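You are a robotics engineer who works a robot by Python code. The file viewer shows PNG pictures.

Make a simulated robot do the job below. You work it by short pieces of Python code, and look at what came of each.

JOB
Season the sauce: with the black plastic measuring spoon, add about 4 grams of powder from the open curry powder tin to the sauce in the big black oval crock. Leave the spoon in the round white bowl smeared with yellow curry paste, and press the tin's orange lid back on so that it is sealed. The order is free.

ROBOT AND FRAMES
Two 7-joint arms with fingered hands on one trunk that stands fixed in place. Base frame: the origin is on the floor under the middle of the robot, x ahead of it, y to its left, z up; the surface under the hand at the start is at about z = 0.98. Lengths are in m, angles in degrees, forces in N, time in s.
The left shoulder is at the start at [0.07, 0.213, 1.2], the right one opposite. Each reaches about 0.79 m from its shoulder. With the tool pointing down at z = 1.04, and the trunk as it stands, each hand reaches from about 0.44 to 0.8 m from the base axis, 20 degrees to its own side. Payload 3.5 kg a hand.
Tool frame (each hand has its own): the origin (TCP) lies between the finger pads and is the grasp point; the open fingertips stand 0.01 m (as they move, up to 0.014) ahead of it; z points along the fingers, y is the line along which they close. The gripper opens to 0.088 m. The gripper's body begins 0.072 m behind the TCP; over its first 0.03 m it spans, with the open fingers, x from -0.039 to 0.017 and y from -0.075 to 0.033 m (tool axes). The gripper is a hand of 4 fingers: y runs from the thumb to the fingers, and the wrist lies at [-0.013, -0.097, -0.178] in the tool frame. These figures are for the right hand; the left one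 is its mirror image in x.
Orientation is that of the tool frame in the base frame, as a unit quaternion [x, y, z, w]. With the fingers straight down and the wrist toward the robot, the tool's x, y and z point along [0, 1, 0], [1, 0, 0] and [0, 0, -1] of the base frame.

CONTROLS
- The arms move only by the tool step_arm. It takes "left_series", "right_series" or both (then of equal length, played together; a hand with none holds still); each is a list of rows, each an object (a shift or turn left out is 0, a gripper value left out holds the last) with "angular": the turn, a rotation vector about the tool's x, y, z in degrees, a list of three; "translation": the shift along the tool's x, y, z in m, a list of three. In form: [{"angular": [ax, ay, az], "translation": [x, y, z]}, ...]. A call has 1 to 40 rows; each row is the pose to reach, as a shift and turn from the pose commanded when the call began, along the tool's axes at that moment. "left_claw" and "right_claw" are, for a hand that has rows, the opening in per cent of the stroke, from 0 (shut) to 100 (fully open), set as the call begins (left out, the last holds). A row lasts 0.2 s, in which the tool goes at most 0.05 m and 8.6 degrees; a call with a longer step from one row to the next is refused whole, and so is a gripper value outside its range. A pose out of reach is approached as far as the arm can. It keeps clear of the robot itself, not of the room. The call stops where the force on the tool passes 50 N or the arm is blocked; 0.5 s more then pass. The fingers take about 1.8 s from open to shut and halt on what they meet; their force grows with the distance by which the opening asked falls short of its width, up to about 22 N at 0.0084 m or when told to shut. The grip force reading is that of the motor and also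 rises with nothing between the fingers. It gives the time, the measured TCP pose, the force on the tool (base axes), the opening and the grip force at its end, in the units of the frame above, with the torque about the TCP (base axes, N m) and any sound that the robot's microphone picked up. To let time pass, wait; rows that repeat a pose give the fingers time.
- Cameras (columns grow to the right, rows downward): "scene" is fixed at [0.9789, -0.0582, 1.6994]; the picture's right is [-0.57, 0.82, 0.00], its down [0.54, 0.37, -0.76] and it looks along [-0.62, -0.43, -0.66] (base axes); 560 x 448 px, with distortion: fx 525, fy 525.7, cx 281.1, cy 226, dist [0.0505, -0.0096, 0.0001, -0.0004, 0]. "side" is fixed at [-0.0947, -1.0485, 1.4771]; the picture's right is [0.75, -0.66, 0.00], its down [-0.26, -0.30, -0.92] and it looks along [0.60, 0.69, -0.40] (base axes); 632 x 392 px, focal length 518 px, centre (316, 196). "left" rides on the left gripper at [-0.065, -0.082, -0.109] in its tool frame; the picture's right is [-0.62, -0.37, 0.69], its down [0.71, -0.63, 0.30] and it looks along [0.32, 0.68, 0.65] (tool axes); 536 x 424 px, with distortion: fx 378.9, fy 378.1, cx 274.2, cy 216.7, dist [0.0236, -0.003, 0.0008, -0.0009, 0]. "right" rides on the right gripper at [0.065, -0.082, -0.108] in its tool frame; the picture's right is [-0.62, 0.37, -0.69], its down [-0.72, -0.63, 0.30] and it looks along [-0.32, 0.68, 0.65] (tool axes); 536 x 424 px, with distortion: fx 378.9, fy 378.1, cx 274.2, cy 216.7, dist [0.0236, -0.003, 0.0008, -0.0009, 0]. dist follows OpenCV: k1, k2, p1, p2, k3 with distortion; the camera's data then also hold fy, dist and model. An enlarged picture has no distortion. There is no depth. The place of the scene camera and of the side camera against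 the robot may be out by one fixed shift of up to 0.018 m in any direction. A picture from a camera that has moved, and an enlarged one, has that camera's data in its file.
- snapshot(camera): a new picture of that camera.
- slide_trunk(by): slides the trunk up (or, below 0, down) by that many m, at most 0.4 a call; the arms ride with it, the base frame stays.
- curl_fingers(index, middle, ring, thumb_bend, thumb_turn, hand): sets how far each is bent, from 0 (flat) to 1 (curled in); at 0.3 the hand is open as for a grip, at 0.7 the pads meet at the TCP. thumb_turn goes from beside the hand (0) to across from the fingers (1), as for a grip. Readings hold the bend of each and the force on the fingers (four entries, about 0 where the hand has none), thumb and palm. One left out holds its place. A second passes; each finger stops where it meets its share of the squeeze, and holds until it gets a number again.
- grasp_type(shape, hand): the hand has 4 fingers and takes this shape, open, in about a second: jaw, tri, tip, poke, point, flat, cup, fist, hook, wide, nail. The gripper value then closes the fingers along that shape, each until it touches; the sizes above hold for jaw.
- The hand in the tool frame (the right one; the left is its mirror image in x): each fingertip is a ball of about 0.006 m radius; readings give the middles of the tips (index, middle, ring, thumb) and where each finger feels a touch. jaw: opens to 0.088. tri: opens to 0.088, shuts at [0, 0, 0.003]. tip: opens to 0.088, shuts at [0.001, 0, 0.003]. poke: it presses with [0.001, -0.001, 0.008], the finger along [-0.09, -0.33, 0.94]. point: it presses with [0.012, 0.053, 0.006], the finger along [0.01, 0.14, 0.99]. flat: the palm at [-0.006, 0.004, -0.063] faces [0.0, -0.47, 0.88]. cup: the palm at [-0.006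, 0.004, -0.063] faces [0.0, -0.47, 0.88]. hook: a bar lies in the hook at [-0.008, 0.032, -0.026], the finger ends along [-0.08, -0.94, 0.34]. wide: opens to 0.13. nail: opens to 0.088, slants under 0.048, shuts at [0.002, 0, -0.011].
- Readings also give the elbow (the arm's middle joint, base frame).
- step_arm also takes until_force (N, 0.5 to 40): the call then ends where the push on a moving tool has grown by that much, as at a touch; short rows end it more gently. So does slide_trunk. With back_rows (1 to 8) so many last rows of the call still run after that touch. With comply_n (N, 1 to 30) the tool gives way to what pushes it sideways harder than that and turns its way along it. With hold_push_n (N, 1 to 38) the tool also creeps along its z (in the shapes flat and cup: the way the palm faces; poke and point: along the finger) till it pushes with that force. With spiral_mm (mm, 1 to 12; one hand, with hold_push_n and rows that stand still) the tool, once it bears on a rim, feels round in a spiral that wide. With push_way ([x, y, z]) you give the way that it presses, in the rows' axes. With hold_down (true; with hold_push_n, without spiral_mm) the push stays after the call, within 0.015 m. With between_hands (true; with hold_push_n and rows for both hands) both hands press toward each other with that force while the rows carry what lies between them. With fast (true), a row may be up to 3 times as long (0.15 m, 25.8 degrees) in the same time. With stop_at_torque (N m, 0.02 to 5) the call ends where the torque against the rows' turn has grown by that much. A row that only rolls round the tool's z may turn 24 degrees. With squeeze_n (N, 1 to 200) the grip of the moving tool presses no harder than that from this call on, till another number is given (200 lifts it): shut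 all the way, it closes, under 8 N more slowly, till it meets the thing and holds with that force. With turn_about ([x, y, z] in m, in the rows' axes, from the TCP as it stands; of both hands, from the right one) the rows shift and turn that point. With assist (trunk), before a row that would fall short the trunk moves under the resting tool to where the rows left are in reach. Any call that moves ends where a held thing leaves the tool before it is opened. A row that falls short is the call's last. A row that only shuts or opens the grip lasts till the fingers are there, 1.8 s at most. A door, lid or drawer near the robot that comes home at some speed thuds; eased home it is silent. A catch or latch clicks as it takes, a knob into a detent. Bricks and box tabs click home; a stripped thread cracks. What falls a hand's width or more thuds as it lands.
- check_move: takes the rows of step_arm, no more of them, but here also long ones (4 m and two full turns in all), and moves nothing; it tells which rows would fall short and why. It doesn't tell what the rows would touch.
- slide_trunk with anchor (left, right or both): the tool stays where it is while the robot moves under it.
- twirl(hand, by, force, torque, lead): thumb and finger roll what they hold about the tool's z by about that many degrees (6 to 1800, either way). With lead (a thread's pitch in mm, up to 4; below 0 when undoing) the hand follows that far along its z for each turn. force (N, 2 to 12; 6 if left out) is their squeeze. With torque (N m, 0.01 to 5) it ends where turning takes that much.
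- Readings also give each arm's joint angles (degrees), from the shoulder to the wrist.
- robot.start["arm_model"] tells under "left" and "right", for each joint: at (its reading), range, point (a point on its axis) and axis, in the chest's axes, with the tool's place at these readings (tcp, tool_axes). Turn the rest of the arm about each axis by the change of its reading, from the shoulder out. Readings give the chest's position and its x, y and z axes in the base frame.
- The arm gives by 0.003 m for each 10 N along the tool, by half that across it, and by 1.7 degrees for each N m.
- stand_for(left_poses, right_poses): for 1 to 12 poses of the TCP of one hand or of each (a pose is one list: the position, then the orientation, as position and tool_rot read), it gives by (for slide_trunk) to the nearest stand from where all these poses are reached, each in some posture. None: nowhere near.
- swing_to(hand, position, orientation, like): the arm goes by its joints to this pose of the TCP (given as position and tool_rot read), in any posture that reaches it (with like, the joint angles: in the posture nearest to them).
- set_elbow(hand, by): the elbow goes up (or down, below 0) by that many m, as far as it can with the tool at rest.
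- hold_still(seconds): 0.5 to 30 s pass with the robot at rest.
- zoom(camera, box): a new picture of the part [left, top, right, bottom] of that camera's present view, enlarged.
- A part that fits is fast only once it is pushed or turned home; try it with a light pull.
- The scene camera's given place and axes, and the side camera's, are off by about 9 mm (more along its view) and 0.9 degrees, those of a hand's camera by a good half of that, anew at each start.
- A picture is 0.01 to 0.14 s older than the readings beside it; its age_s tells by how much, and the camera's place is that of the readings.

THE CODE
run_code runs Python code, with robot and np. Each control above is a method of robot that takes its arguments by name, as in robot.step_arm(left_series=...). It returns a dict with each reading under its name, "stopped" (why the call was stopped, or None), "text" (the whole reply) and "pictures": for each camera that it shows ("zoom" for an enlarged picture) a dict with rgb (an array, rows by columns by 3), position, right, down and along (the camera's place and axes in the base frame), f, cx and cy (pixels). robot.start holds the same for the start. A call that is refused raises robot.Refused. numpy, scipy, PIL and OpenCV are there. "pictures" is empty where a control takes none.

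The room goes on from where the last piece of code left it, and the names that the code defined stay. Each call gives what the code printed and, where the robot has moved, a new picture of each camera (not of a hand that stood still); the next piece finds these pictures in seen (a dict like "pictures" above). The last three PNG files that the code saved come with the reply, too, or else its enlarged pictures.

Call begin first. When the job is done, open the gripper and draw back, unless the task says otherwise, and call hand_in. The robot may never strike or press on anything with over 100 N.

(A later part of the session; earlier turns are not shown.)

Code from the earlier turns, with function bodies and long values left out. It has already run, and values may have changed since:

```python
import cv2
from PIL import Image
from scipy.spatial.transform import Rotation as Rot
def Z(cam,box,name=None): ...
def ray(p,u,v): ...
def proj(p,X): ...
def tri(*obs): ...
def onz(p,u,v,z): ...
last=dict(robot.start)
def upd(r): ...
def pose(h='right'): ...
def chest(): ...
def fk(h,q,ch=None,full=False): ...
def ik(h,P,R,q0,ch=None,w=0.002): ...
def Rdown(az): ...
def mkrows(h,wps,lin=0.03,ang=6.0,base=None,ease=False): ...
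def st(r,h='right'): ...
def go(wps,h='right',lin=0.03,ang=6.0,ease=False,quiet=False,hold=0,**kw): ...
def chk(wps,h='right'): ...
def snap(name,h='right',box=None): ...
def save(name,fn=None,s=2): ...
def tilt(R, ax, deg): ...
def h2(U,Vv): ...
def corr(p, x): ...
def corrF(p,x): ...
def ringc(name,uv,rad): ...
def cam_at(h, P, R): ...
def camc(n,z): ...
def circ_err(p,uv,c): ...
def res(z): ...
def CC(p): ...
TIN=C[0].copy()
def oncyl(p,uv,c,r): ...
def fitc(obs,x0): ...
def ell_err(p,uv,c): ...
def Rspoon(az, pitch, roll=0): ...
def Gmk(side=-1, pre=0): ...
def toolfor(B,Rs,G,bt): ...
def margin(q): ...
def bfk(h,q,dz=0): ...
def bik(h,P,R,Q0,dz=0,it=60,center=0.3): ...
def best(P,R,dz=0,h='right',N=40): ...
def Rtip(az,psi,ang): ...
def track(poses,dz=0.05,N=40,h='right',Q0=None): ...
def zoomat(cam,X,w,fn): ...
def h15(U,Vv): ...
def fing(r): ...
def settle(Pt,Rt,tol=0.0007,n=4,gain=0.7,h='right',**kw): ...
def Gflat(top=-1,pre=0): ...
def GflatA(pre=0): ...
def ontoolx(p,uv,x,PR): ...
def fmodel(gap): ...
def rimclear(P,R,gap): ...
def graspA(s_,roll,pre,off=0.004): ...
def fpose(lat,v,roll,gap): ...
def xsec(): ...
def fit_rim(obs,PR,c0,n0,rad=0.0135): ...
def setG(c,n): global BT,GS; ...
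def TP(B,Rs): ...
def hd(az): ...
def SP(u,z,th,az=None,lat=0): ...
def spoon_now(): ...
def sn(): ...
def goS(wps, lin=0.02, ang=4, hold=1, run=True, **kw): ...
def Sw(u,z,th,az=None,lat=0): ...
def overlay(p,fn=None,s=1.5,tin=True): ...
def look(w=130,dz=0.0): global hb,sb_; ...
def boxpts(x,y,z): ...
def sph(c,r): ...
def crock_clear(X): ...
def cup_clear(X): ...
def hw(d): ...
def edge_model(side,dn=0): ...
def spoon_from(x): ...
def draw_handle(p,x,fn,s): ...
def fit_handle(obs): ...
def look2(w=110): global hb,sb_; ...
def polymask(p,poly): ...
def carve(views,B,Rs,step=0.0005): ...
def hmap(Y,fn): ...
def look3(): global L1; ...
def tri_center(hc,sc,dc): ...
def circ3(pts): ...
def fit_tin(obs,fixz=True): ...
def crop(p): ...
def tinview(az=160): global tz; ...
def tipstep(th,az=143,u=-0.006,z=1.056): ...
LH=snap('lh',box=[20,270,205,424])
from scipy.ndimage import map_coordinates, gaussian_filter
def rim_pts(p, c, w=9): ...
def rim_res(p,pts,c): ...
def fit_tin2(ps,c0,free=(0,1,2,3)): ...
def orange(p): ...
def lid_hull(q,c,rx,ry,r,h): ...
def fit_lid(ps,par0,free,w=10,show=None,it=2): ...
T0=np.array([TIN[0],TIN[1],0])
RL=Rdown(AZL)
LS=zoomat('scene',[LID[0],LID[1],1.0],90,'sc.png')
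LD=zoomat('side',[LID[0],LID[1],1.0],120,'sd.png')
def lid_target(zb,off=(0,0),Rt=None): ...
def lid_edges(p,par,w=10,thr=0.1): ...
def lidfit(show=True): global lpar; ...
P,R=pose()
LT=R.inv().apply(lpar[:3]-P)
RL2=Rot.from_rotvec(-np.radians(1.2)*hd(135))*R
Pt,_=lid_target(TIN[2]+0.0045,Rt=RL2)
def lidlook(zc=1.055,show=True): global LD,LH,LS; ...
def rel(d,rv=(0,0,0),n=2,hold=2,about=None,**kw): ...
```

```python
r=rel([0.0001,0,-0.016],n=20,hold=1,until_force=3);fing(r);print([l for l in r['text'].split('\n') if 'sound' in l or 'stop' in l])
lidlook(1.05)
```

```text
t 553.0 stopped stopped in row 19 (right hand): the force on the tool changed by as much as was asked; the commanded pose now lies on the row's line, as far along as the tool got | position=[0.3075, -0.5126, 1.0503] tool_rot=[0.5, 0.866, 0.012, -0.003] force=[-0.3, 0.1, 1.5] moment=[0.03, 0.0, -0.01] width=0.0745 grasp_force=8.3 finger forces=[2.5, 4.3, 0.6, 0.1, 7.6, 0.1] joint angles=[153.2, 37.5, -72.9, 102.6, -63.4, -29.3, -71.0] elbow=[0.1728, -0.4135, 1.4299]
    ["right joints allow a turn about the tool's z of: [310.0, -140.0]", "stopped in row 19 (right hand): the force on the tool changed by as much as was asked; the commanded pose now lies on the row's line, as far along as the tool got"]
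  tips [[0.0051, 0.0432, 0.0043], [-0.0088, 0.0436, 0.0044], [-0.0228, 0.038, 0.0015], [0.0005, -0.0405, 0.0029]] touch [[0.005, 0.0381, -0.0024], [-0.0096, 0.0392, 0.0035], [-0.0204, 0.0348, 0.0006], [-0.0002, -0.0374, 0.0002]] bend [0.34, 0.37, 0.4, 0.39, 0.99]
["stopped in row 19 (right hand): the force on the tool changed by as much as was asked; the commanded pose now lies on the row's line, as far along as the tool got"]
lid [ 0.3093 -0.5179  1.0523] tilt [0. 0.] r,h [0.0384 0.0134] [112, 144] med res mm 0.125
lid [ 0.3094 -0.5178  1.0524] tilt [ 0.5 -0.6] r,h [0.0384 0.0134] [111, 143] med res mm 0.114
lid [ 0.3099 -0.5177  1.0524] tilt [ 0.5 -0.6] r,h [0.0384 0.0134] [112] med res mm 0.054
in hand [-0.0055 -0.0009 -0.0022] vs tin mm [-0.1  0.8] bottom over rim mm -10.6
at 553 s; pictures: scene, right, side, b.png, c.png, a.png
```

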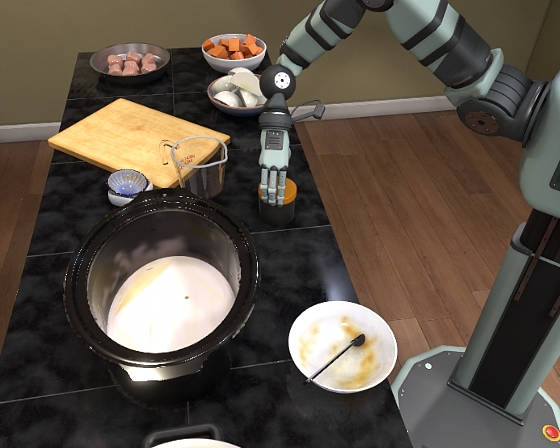

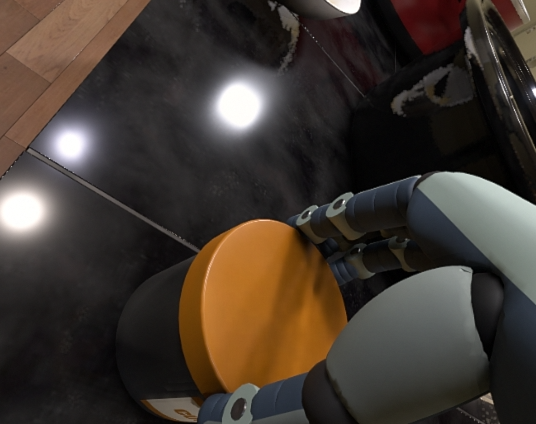

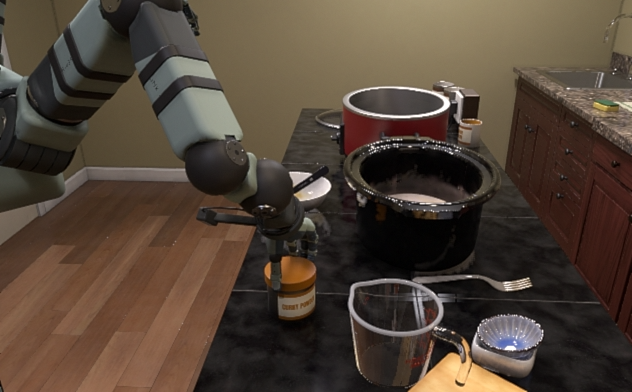

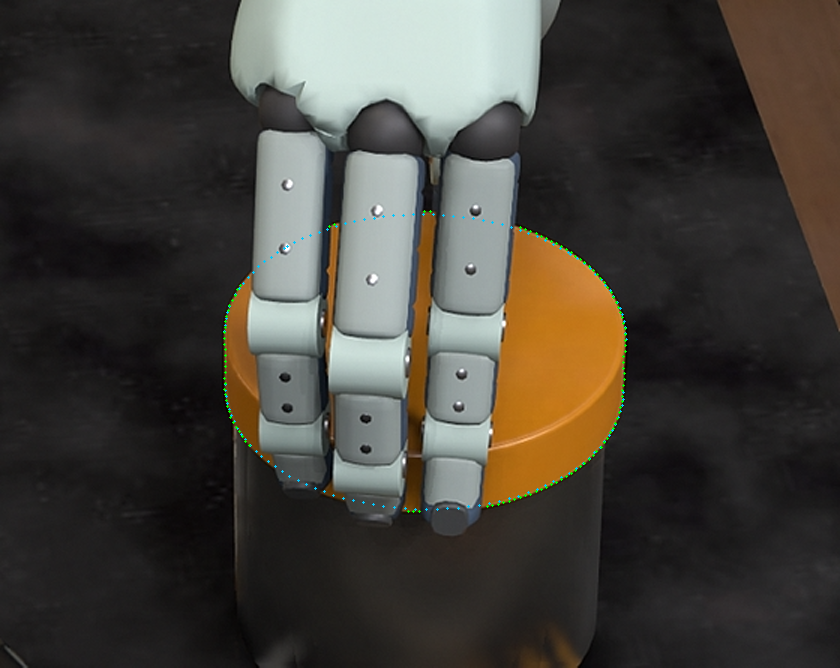

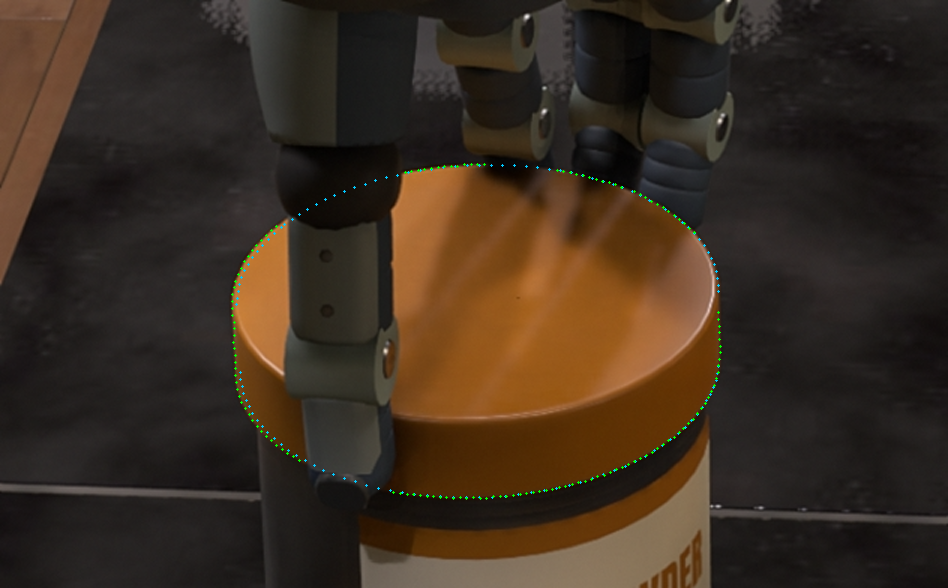

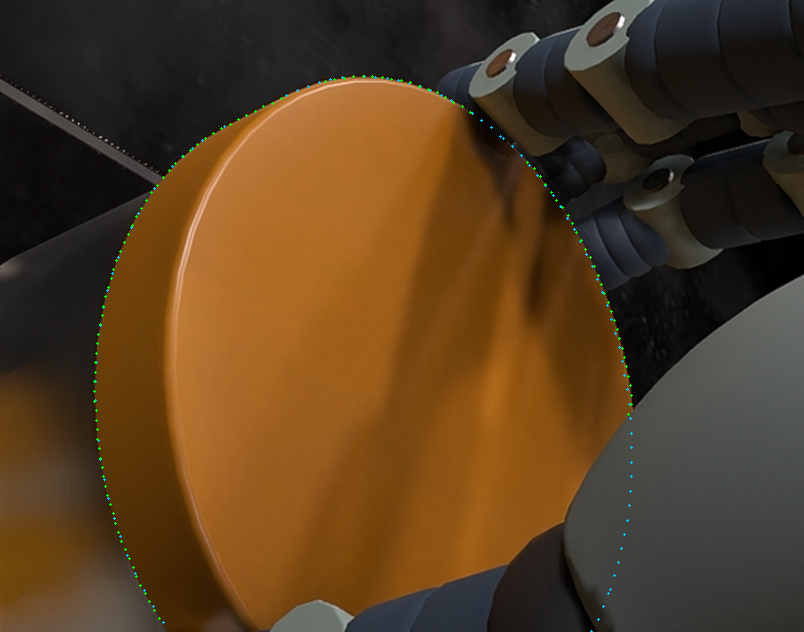

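```python
P,R=pose()
r=rel([0,0,0],n=1,hold=4,right_claw=100,squeeze_n=200);fing(r)
r=rel([0,0,0.04],n=5,hold=1)
r=upd(robot.grasp_type(shape='tri',hand='right'))
r=rel([0,0,0],n=1,hold=10,right_claw=0);fing(r)
def lidfree(show=True):
    global LS,LD
    LS=zoomat('scene',T0+[0,0,1.035],80,None);LD=zoomat('side',T0+[0,0,1.025],130,None)
    p0=fit_lid([LS,LD],[TIN[0],TIN[1],1.052,0,0,0.0384,0.0134],(0,1,2),w=12,it=2)
    return fit_lid([LS,LD],p0,(0,1,2,3,4),w=8,show=['b.png','c.png'] if show else None,it=2)
l_before=lidfree()
```

```text
t 559.0 stopped None | position=[0.3064, -0.5142, 1.0494] tool_rot=[0.501, 0.866, 0.011, -0.003] force=[-0.6, 0.3, -0.4] mean force=[0.11, 0.06, 0.14] moment=[0.0, 0.0, -0.03] width=0.0826 grasp_force=0.1 finger forces=[0.0, 0.1, 0.1, 0.0, 0.0, 0.0] joint angles=[153.2, 37.5, -73.0, 102.7, -63.4, -29.3, -71.1] elbow=[0.1737, -0.4163, 1.4266]
    ["right joints allow a turn about the tool's z of: [310.0, -140.0]", 'heard: snap']
  tips [[0.0046, 0.0508, 0.0009], [-0.0105, 0.0491, 0.0036], [-0.0233, 0.0505, 0.0013], [0.0008, -0.0517, 0.001]] touch None bend [0.3, 0.3, 0.31, 0.35, 0.97]
t 560.4 stopped None | position=[0.3059, -0.5134, 1.0913] tool_rot=[0.501, 0.866, 0.01, -0.003] force=[-0.9, -0.1, -0.4] moment=[0.01, 0.0, -0.02] width=0.0826 grasp_force=0.1 finger forces=[0.1, 0.0, 0.0, 0.0, 0.1, 0.0] joint angles=[157.7, 33.2, -75.8, 102.4, -65.5, -33.7, -66.5] elbow=[0.1652, -0.3988, 1.448]
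    ["right joints allow a turn about the tool's z of: [300.0, -110.0]"]
t 567.0 stopped None | position=[0.3064, -0.5135, 1.0903] tool_rot=[0.501, 0.866, 0.011, -0.003] force=[-0.1, 0.5, 0.7] mean force=[0.11, -0.04, -0.03] moment=[0.0, -0.01, 0.03] width=0.0 grasp_force=22.3 finger forces=[0.0, 0.1, 0.0, 0.0, 0.0, 0.0] joint angles=[157.7, 33.3, -75.8, 102.4, -65.5, -33.7, -66.6] elbow=[0.1632, -0.3982, 1.4523]
    ["right joints allow a turn about the tool's z of: [300.0, -110.0]"]
  tips [[0.0075, -0.0001, 0.0026], [-0.0088, -0.0061, -0.0009], [-0.0213, -0.0037, -0.0535], [-0.0006, 0.0068, -0.0023]] touch None bend [0.71, 0.75, 1.0, 0.71, 1.0]
lid [ 0.3086 -0.5189  1.0523] tilt [0. 0.] r,h [0.0384 0.0134] [200, 197] med res mm 0.173
lid [ 0.3084 -0.5189  1.0522] tilt [-0.3  0.1] r,h [0.0384 0.0134] [198, 197] med res mm 0.122
at 567 s; pictures: scene, right, side, b.png, c.png
```

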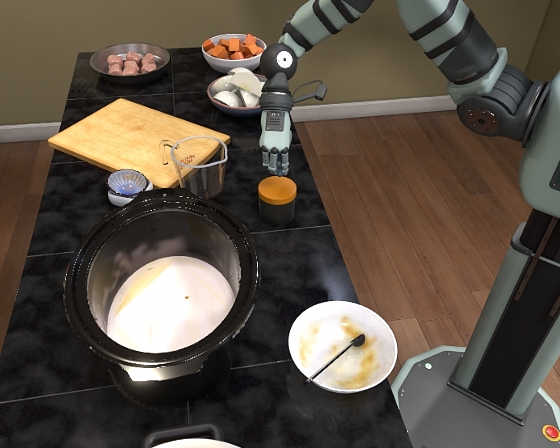

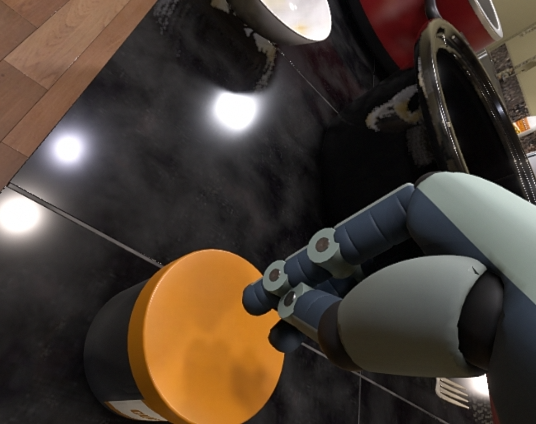

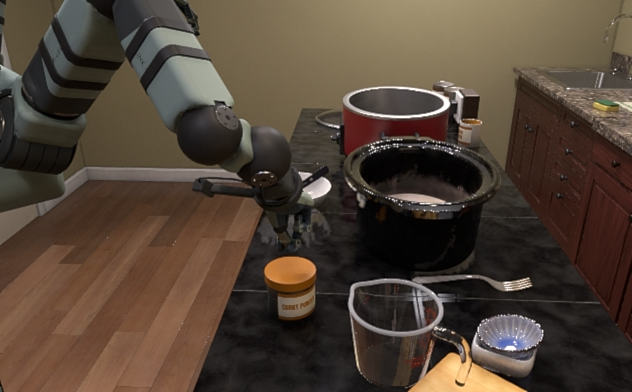

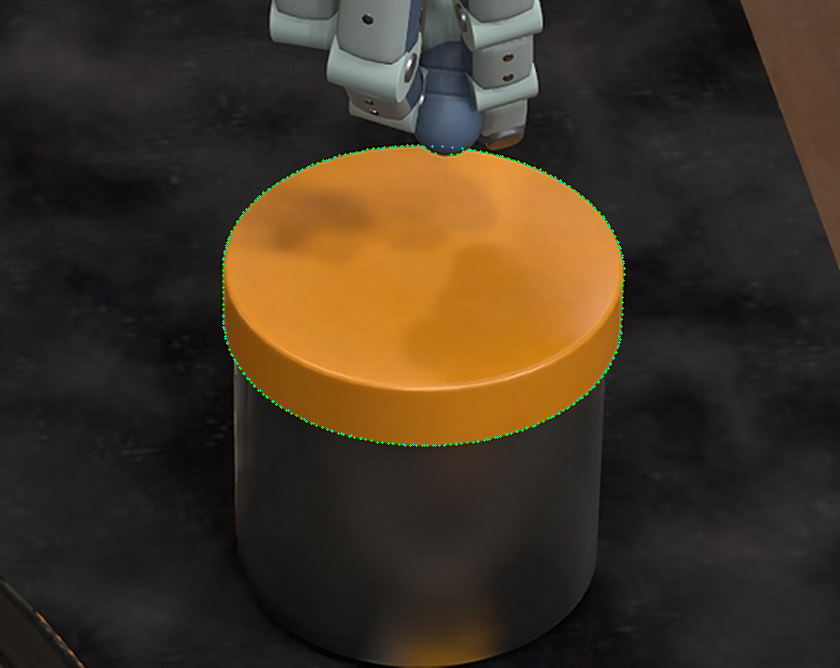

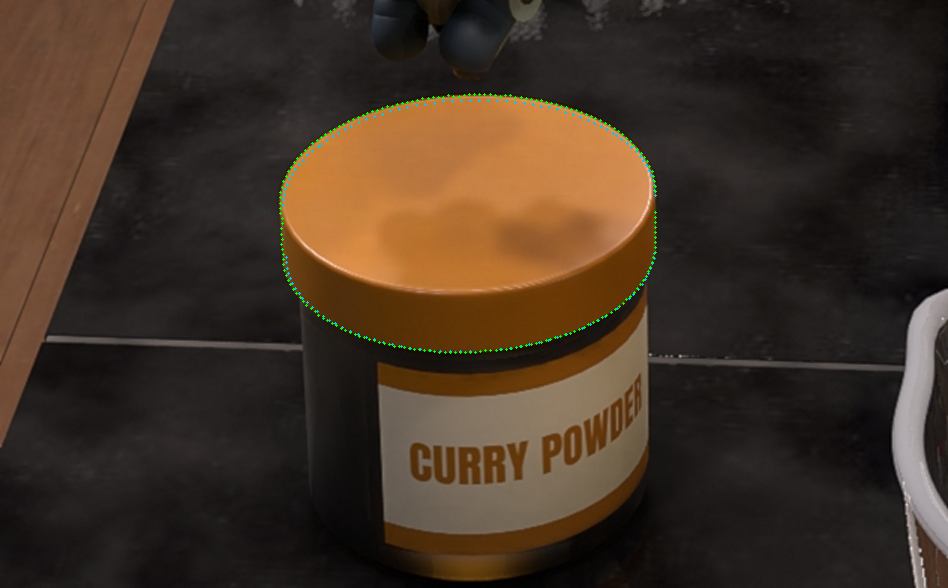

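```python
r=rel([0,0,0],n=1,hold=4,right_claw=40)
r=upd(robot.grasp_type(shape='poke',hand='right'));r=upd(robot.hold_still(seconds=1));fing(r)
cen=np.array([l_before[0]+0.0003,l_before[1]+0.0002,l_before[2]])
Pp=cen+[0,0,0.006]-RL.apply([0.001,-0.001,0.008])
r=go([(Pp,RL)],lin=0.006,ang=1,hold=2,until_force=3);fing(r)
r=rel([0,0,-0.012],n=12,hold=1,until_force=4);fing(r)
LS=zoomat('scene',T0+[0,0,1.05],80,'b.png');LD=zoomat('side',T0+[0,0,1.04],130,'c.png')
```

```text
t 569.4 stopped None | position=[0.3064, -0.5135, 1.0903] tool_rot=[0.501, 0.866, 0.011, -0.003] force=[0.2, -0.2, 0.0] mean force=[-0.18, -0.03, 0.04] moment=[-0.01, 0.05, 0.0] width=0.0335 grasp_force=0.0 finger forces=[0.1, 0.1, 0.0, 0.0, 0.1, 0.1] joint angles=[157.7, 33.3, -75.8, 102.4, -65.5, -33.7, -66.6] elbow=[0.1632, -0.3982, 1.4523]
    ["right joints allow a turn about the tool's z of: [300.0, -110.0]"]
  tips [[0.0022, -0.001, 0.0024], [-0.0077, -0.0025, -0.0401], [-0.0215, -0.0061, -0.0458], [0.0046, -0.0032, -0.0344]] touch None bend [0.71, 0.93, 0.95, 1.0, 1.0]
t 573.5 stopped None | position=[0.3115, -0.5188, 1.0653] tool_rot=[0.5, 0.866, -0.001, -0.001] force=[-0.5, -0.6, -0.1] mean force=[-0.05, -0.25, -0.45] moment=[0.0, 0.03, -0.02] width=0.0001 grasp_force=0.2 finger forces=[0.1, 0.0, 0.1, 0.1, 0.0, 0.0] joint angles=[154.4, 35.3, -73.6, 101.9, -63.6, -30.6, -69.2] elbow=[0.1739, -0.4056, 1.4385]
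    ["right joints allow a turn about the tool's z of: [310.0, -140.0]"]
  tips [[0.0019, -0.0001, 0.0019], [-0.0077, -0.0025, -0.0401], [-0.0215, -0.0061, -0.0458], [0.0046, -0.0032, -0.0344]] touch None bend [0.71, 0.93, 0.95, 1.0, 1.0]
t 575.7 stopped stopped in row 8 (right hand): the force on the tool changed by as much as was asked; the commanded pose now lies on the row's line, as far along as the tool got | position=[0.3106, -0.5199, 1.062] tool_rot=[0.501, 0.865, -0.001, -0.001] force=[0.1, 0.2, 1.0] moment=[0.01, 0.0, -0.02] width=0.0001 grasp_force=0.1 finger forces=[1.0, 0.0, 0.0, 0.0, 0.0, 0.0] joint angles=[153.9, 36.0, -73.1, 101.6, -63.3, -30.2, -69.4] elbow=[0.1757, -0.4094, 1.4339]
    ["right joints allow a turn about the tool's z of: [310.0, -140.0]", "stopped in row 8 (right hand): the force on the tool changed by as much as was asked; the commanded pose now lies on the row's line, as far along as the tool got"]
  tips [[0.0018, -0.0009, 0.0015], [-0.0077, -0.0025, -0.0401], [-0.0215, -0.0061, -0.0458], [0.0046, -0.0032, -0.0344]] touch [[0.0039, 0.0032, 0.0087], None, None, None] bend [0.71, 0.93, 0.95, 1.0, 1.0]
at 576 s; pictures: scene, right, side, b.png, c.png
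```

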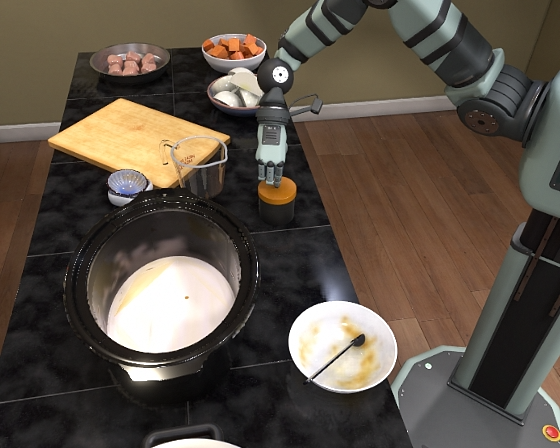

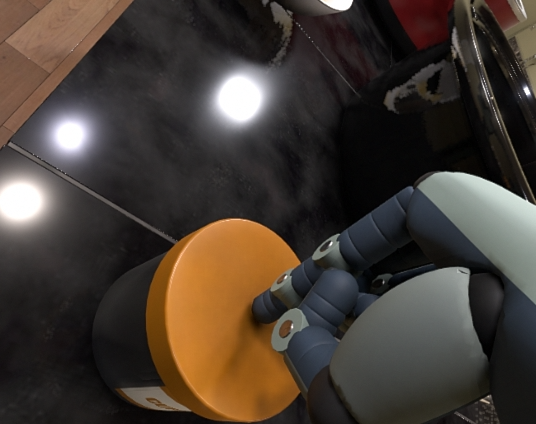

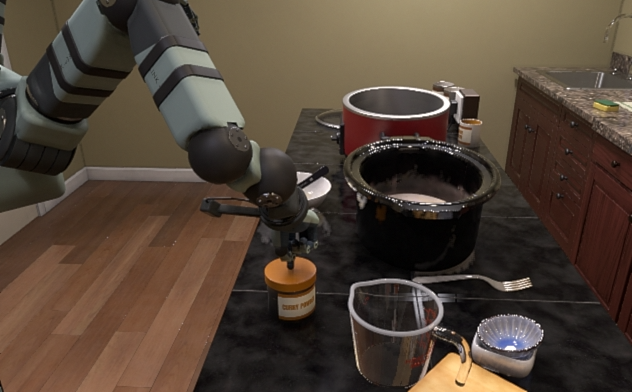

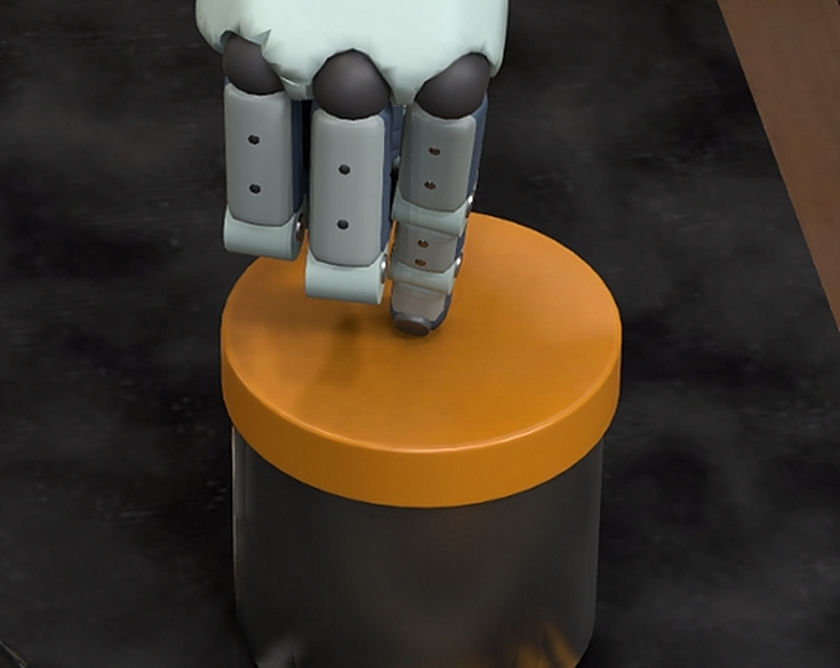

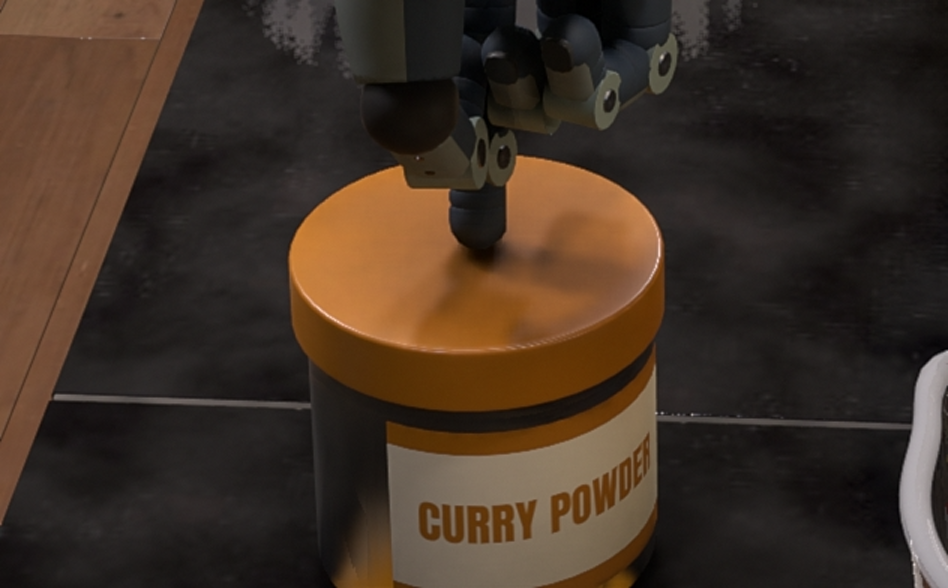

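```python
for k in range(5):
    r=rel([0,0,-0.002],n=4,hold=3,until_force=12);fing(r)
    if r['right_mean force'][2]>23 if 'right_mean force' in r else r['right_force'][2]>23: break
LS=zoomat('scene',T0+[0,0,1.05],80,'b.png');LD=zoomat('side',T0+[0,0,1.04],130,'c.png')
r=rel([0,0,0.012],n=6,hold=1)
```

```text
t 577.4 stopped None | position=[0.3104, -0.5195, 1.0621] tool_rot=[0.5, 0.866, -0.001, 0.001] force=[-0.2, -0.8, 6.6] mean force=[0.07, 0.05, 6.28] moment=[0.04, -0.02, 0.01] width=0.0001 grasp_force=0.1 finger forces=[7.1, 0.0, 0.0, 0.1, 0.0, 0.0] joint angles=[153.8, 36.1, -73.1, 101.5, -63.4, -30.1, -69.6] elbow=[0.1757, -0.4094, 1.4339]
    ["right joints allow a turn about the tool's z of: [310.0, -140.0]"]
  tips [[0.0018, -0.0006, 0.0021], [-0.0077, -0.0025, -0.0401], [-0.0215, -0.0061, -0.0458], [0.0046, -0.0032, -0.0344]] touch [[0.0039, 0.0027, 0.0094], None, None, None] bend [0.71, 0.93, 0.95, 1.0, 1.0]
t 579.3 stopped None | position=[0.3109, -0.5194, 1.0621] tool_rot=[0.5, 0.866, -0.001, 0.002] force=[-0.4, -0.8, 10.7] mean force=[-0.11, 0.32, 10.07] moment=[0.02, 0.0, 0.0] width=0.0001 grasp_force=0.0 finger forces=[10.3, 0.0, 0.0, 0.1, 0.0, 0.0] joint angles=[153.7, 36.3, -73.0, 101.3, -63.4, -30.1, -69.5] elbow=[0.1749, -0.4098, 1.4357]
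    ["right joints allow a turn about the tool's z of: [310.0, -140.0]"]
  tips [[0.0018, -0.0006, 0.0021], [-0.0077, -0.0025, -0.0401], [-0.0215, -0.0061, -0.0458], [0.0046, -0.0032, -0.0344]] touch [[0.0036, 0.0023, 0.0096], None, None, None] bend [0.71, 0.93, 0.95, 1.0, 1.0]
t 580.9 stopped None | position=[0.3113, -0.5193, 1.0619] tool_rot=[0.499, 0.867, -0.001, 0.002] force=[-0.8, -1.8, 15.1] mean force=[0.6, -2.49, 14.57] moment=[0.06, 0.03, 0.02] width=0.0001 grasp_force=0.1 finger forces=[14.4, 0.0, 0.0, 0.0, 0.0, 0.0] joint angles=[153.7, 36.2, -73.0, 101.4, -63.4, -29.8, -69.7] elbow=[0.1795, -0.4062, 1.4329]
    ["right joints allow a turn about the tool's z of: [310.0, -140.0]"]
  tips [[0.0013, -0.001, 0.002], [-0.0077, -0.0025, -0.0401], [-0.0215, -0.0061, -0.0458], [0.0046, -0.0032, -0.0344]] touch [[0.0043, 0.0021, 0.0088], None, None, None] bend [0.71, 0.93, 0.95, 1.0, 1.0]
t 582.6 stopped None | position=[0.3116, -0.5191, 1.0619] tool_rot=[0.499, 0.867, 0.0, 0.004] force=[-0.4, -0.6, 19.3] mean force=[-0.45, -1.54, 18.24] moment=[0.1, 0.03, 0.03] width=0.0001 grasp_force=0.0 finger forces=[19.5, 0.1, 0.0, 0.0, 0.0, 0.1] joint angles=[153.6, 36.4, -72.8, 101.1, -63.4, -29.9, -69.6] elbow=[0.1743, -0.4102, 1.4351]
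    ["right joints allow a turn about the tool's z of: [310.0, -140.0]"]
  tips [[0.0013, -0.001, 0.002], [-0.0077, -0.0025, -0.0401], [-0.0215, -0.0061, -0.0458], [0.0046, -0.0032, -0.0344]] touch [[0.0049, 0.0018, 0.0092], None, None, None] bend [0.71, 0.93, 0.95, 1.0, 1.0]
t 584.2 stopped None | position=[0.3115, -0.5192, 1.0616] tool_rot=[0.498, 0.867, 0.0, 0.004] force=[-1.5, -3.0, 21.7] mean force=[-1.98, -2.77, 21.23] moment=[0.1, 0.03, -0.02] width=0.0001 grasp_force=0.1 finger forces=[21.3, 0.0, 0.0, 0.0, 0.1, 0.0] joint angles=[153.5, 36.4, -72.6, 101.1, -63.3, -29.8, -69.6] elbow=[0.1743, -0.4102, 1.4351]
    ["right joints allow a turn about the tool's z of: [310.0, -140.0]"]
  tips [[0.0013, -0.001, 0.002], [-0.0077, -0.0025, -0.0401], [-0.0215, -0.0061, -0.0458], [0.0046, -0.0032, -0.0344]] touch [[0.0044, 0.0023, 0.0075], None, None, None] bend [0.71, 0.93, 0.95, 1.0, 1.0]
t 586.2 stopped None | position=[0.3111, -0.5202, 1.0636] tool_rot=[0.501, 0.866, 0.0, -0.001] force=[0.3, -0.5, 0.5] moment=[-0.02, -0.01, -0.01] width=0.0001 grasp_force=0.1 finger forces=[0.1, 0.1, 0.0, 0.0, 0.0, 0.0] joint angles=[154.1, 35.7, -73.4, 101.7, -63.5, -30.3, -69.3] elbow=[0.1778, -0.4061, 1.436]
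    ["right joints allow a turn about the tool's z of: [310.0, -140.0]"]
at 586 s; pictures: scene, side, b.png, c.png
```

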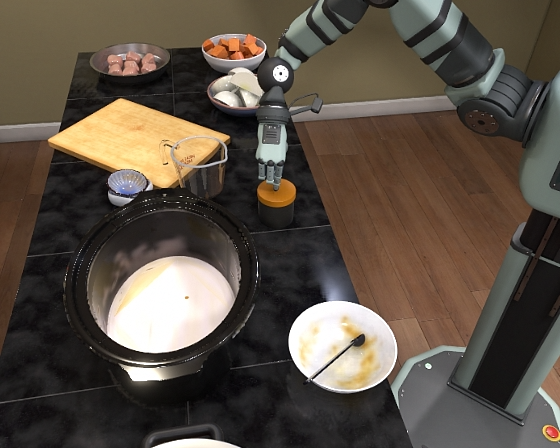

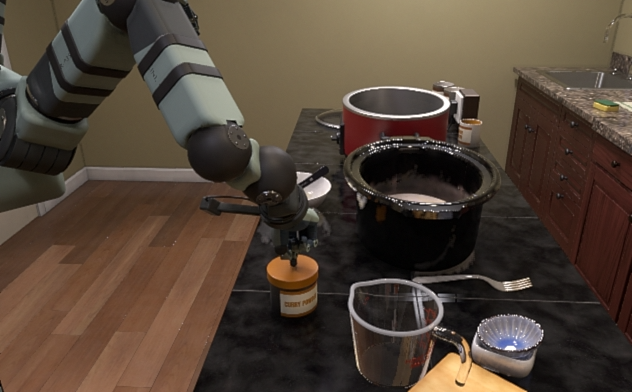

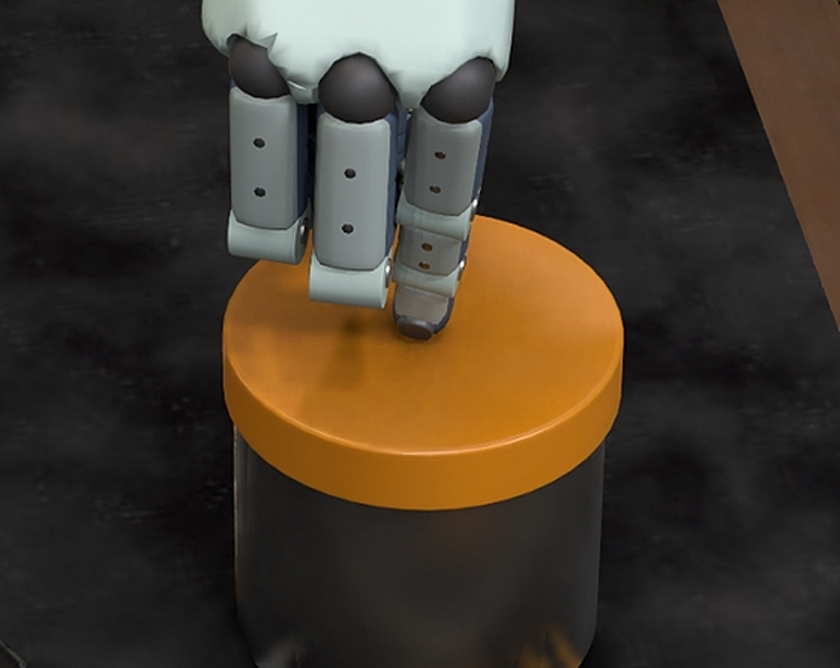

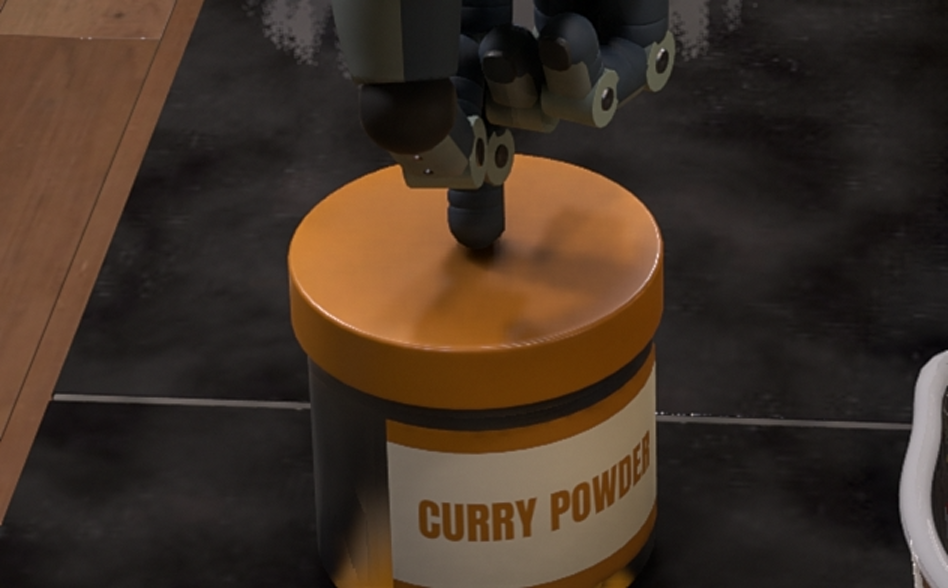

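```python
print([l for l in last['text'].split('\n') if 'heard' in l])
r=rel([0,0,0.05],n=6,hold=2)
l_after=lidfree();print((l_after-l_before)[:3]*1000)
```

```text
[]
t 588.0 stopped None | position=[0.3098, -0.5209, 1.1134] tool_rot=[0.501, 0.865, -0.001, -0.001] force=[-0.8, -0.4, 0.2] mean force=[0.32, 0.22, 0.09] moment=[-0.02, -0.01, -0.01] width=0.0001 grasp_force=0.0 finger forces=[0.0, 0.0, 0.1, 0.0, 0.1, 0.0] joint angles=[159.5, 31.2, -76.2, 100.3, -65.8, -36.1, -63.5] elbow=[0.1621, -0.3915, 1.459]
    ["right joints allow a turn about the tool's z of: [310.0, -60.0]"]
lid [ 0.3156 -0.5158  1.0524] tilt [0. 0.] r,h [0.0384 0.0134] [200, 197] med res mm 0.187
lid [ 0.3155 -0.5159  1.0522] tilt [-0.3  0.2] r,h [0.0384 0.0134] [200, 198] med res mm 0.114
[ 7.0596  3.0213 -0.008 ]
at 588 s; pictures: scene, right, side, b.png, c.png
```

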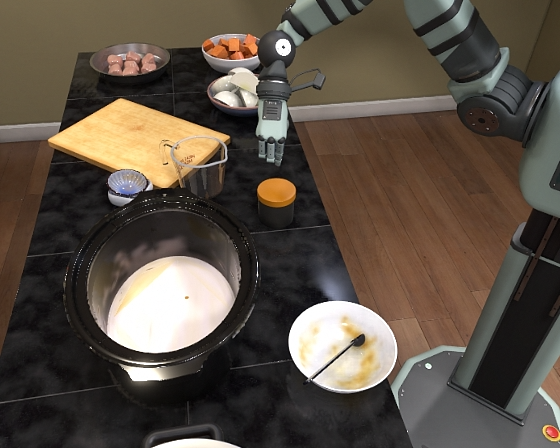

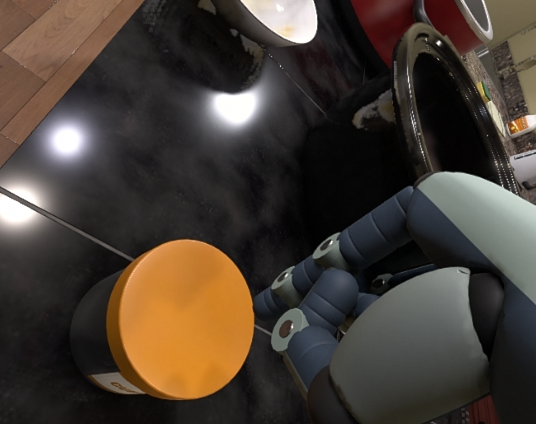

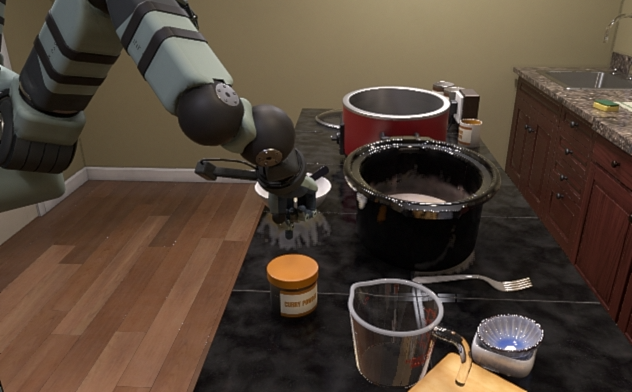

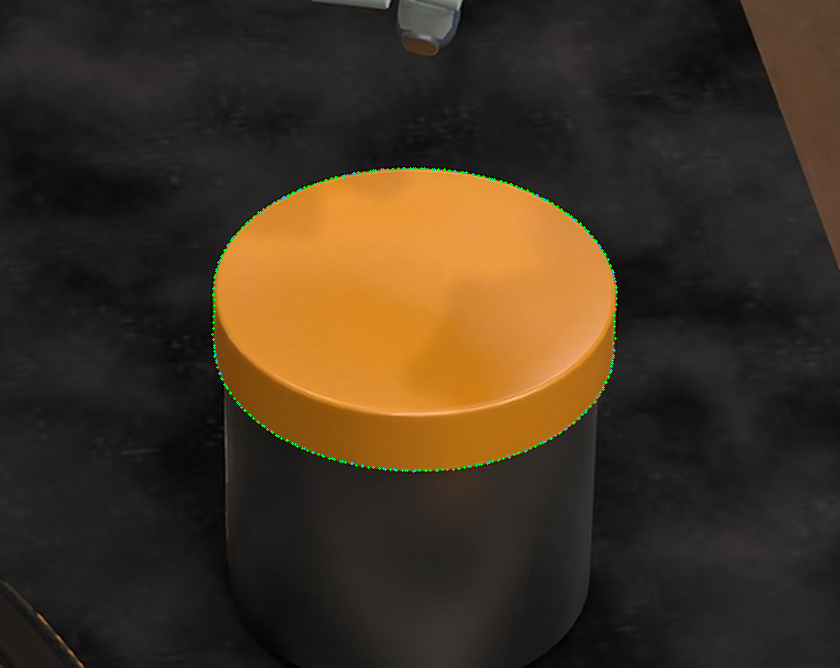

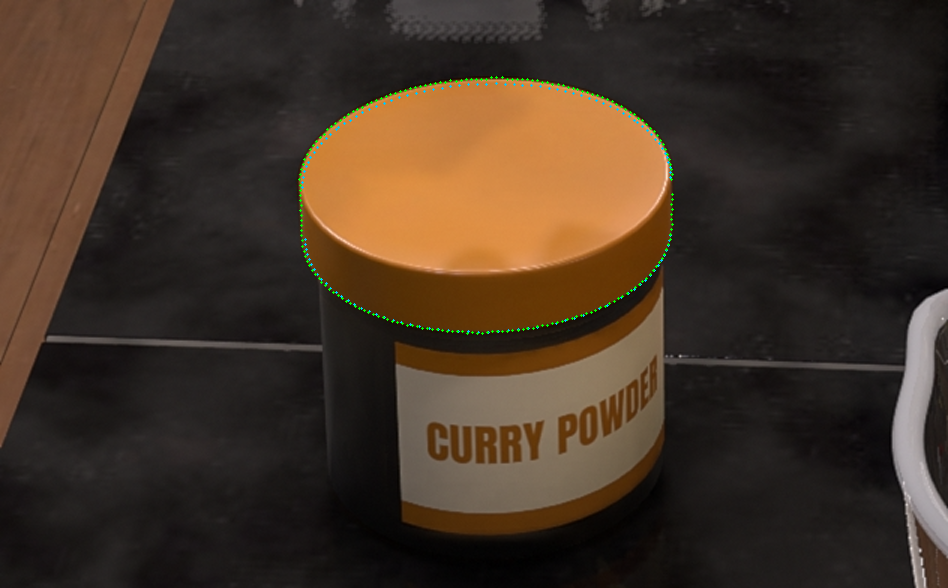

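```python
TIN[:2]=l_after[:2]+[0.0002,0.0002];T0=np.array([TIN[0],TIN[1],0])
r=upd(robot.grasp_type(shape='jaw',hand='right'))
r=rel([0,0,0],n=1,hold=4,right_claw=100,squeeze_n=8)
Pg2=np.array([TIN[0],TIN[1],1.0522-0.002])+RL.apply([0.004,0,0])
r=go([(Pg2+[0,0,0.016],RL)],lin=0.012,hold=2,quiet=True);print(pose()[0]-Pg2)
r=go([(Pg2,RL)],lin=0.003,hold=2,until_force=3);fing(r);print(pose()[0]-Pg2)
def two(fn1='b.png',fn2='c.png'):
    global LS,LD
    LS=zoomat('scene',T0+[0,0,1.02],90,fn1);LD=zoomat('side',T0+[0,0,1.018],140,fn2)
two();snap('h_');save('h_','a.png')
```

```text
t 590.2 stopped None | position=[0.3098, -0.521, 1.1132] tool_rot=[0.501, 0.866, -0.001, 0.0] force=[-0.9, 0.1, 0.0] mean force=[-0.41, -0.26, 0.02] moment=[0.01, -0.02, -0.01] width=0.0811 grasp_force=0.0 finger forces=[0.0, 0.0, 0.0, 0.0, 0.0, 0.0] joint angles=[159.5, 31.2, -76.2, 100.3, -65.8, -36.1, -63.5] elbow=[0.1621, -0.3915, 1.459]
    ["right joints allow a turn about the tool's z of: [310.0, -60.0]"]
[0.0006 0.0018 0.0165]
t 593.7 stopped None | position=[0.314, -0.5124, 1.0492] tool_rot=[0.501, 0.866, -0.001, 0.0] force=[0.1, 0.0, -0.5] mean force=[-0.08, -0.48, -0.23] moment=[0.02, 0.02, 0.0] width=0.0811 grasp_force=0.1 finger forces=[0.0, 0.0, 0.0, 0.1, 0.1, 0.1] joint angles=[152.0, 36.0, -71.8, 103.5, -62.5, -27.8, -71.1] elbow=[0.1807, -0.4113, 1.4322]
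    ["right joints allow a turn about the tool's z of: [300.0, -140.0]"]
  tips [[0.0046, 0.0499, 0.0016], [-0.0083, 0.0495, 0.0039], [-0.0235, 0.0512, -0.0009], [0.0, -0.0505, 0.0012]] touch None bend [0.3, 0.3, 0.3, 0.35, 0.97]
[ 0.0003 -0.0002 -0.001 ]
at 595 s; pictures: scene, right, side, b.png, c.png, a.png
```

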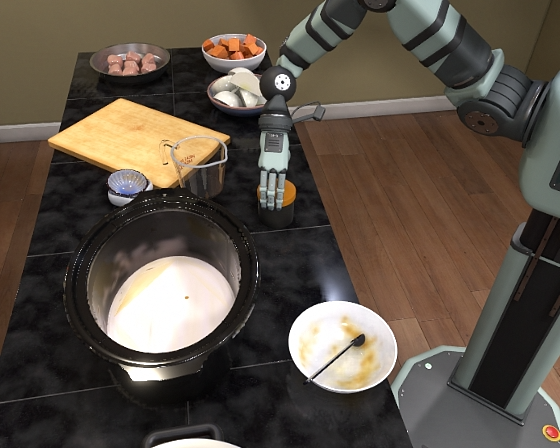

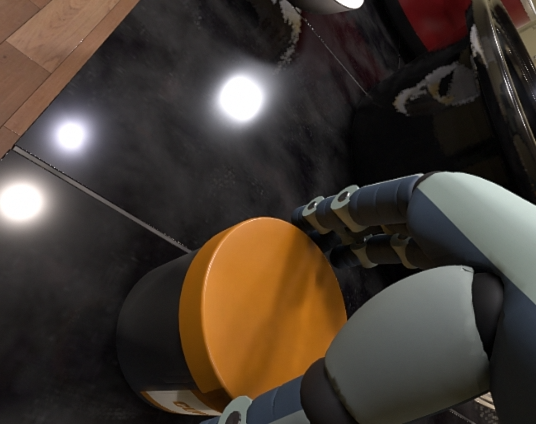

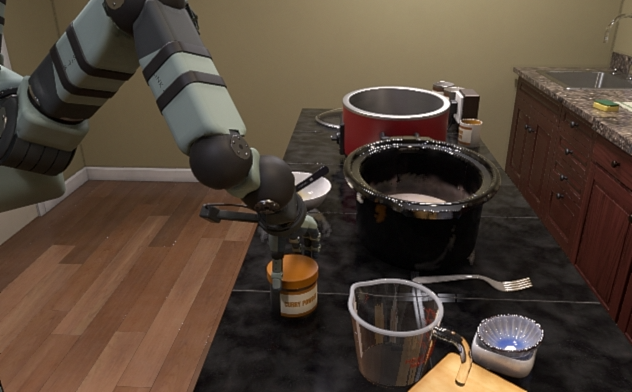

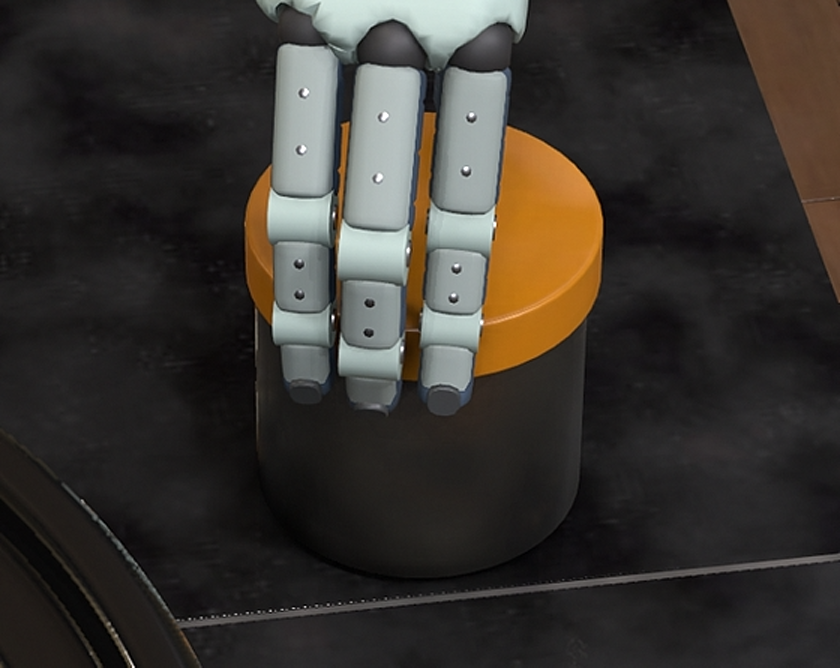

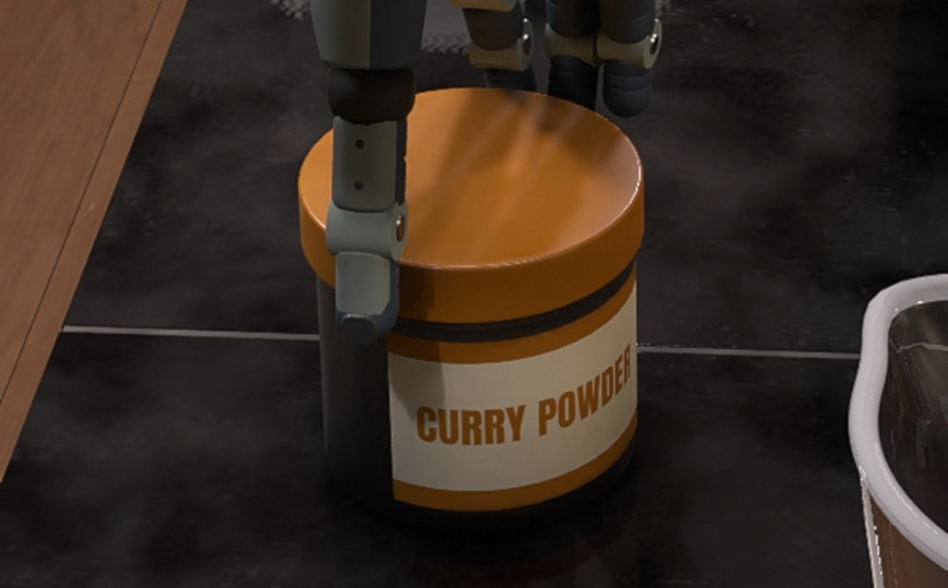

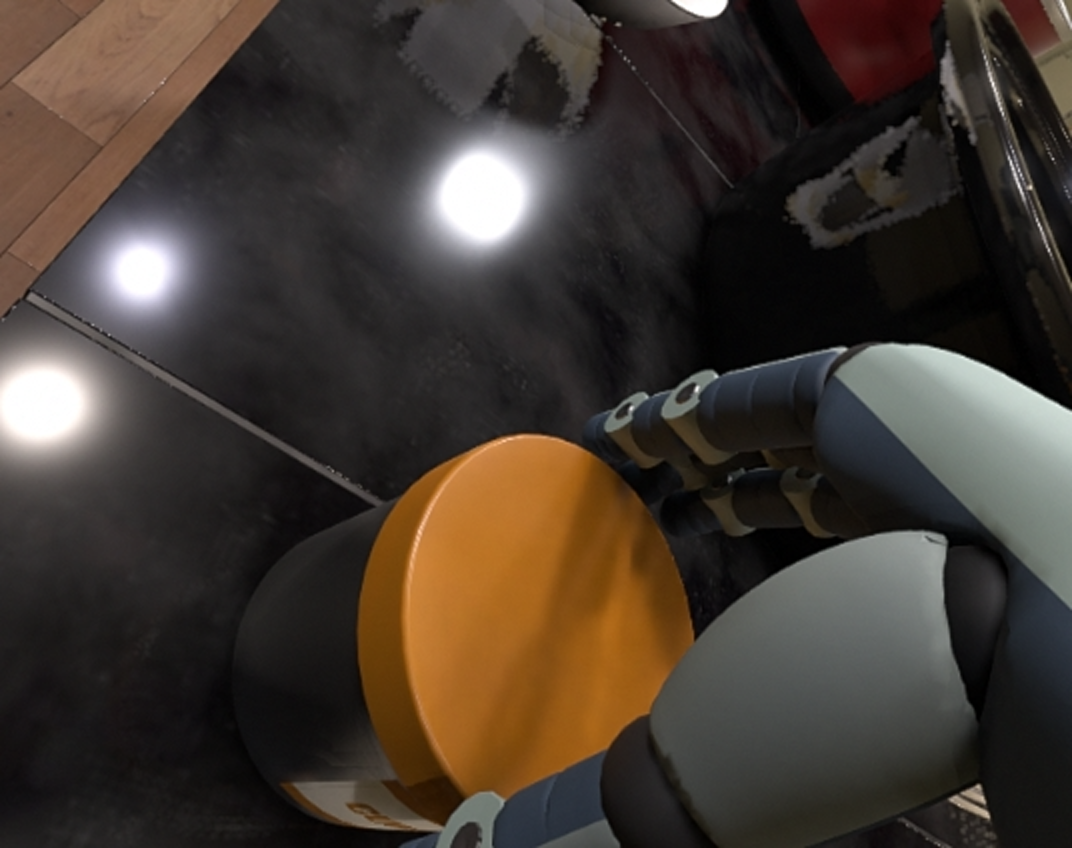

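```python
r=rel([0,0,0],n=1,hold=7,right_claw=0,squeeze_n=8);fing(r)
two(None,None);A_=LD['rgb'].copy()
r=rel([0,0,0.005],n=5,hold=4,until_force=4);fing(r)
two('b.png',None)
Image.fromarray(cv2.resize(np.hstack([A_[:,170:470],LD['rgb'][:,170:470]]),None,fx=2,fy=2,interpolation=cv2.INTER_CUBIC)).save('pull.png')
```

```text
t 599.4 stopped None | position=[0.314, -0.5125, 1.0492] tool_rot=[0.501, 0.866, -0.001, 0.0] force=[0.1, -0.9, 0.4] mean force=[-0.1, -0.04, 0.17] moment=[-0.01, 0.03, 0.02] width=0.0696 grasp_force=7.9 finger forces=[5.3, 2.0, 1.2, 0.1, 8.6, 0.1] joint angles=[152.0, 36.0, -71.8, 103.5, -62.6, -27.8, -71.1] elbow=[0.1807, -0.4113, 1.4322]
    ["right joints allow a turn about the tool's z of: [300.0, -140.0]"]
  tips [[0.0049, 0.0421, 0.0024], [-0.01, 0.0445, 0.0028], [-0.0226, 0.0387, -0.0002], [0.0002, -0.0408, 0.0027]] touch [[0.0051, 0.0397, 0.0019], [-0.0103, 0.0392, 0.0029], [-0.0214, 0.0349, 0.0004], [0.0003, -0.038, 0.0009]] bend [0.37, 0.36, 0.4, 0.4, 0.98]
t 601.4 stopped None | position=[0.314, -0.512, 1.0539] tool_rot=[0.501, 0.866, -0.001, 0.0] force=[0.1, -0.1, -0.7] mean force=[-0.18, 0.32, -1.18] moment=[0.0, -0.01, 0.01] width=0.0696 grasp_force=8.6 finger forces=[5.2, 2.1, 1.1, 0.0, 8.5, 0.1] joint angles=[152.5, 35.5, -72.2, 103.5, -62.8, -28.3, -70.7] elbow=[0.1806, -0.4048, 1.4341]
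    ["right joints allow a turn about the tool's z of: [300.0, -140.0]"]
  tips [[0.0049, 0.0421, 0.0024], [-0.01, 0.0445, 0.0028], [-0.0226, 0.0387, -0.0002], [0.0002, -0.0408, 0.0027]] touch [[0.0049, 0.0381, 0.002], [-0.0104, 0.0389, 0.0031], [-0.0204, 0.0351, 0.0003], [-0.0007, -0.0365, 0.0003]] bend [0.37, 0.36, 0.4, 0.4, 0.98]
at 601 s; pictures: scene, right, side, b.png, pull.png
```

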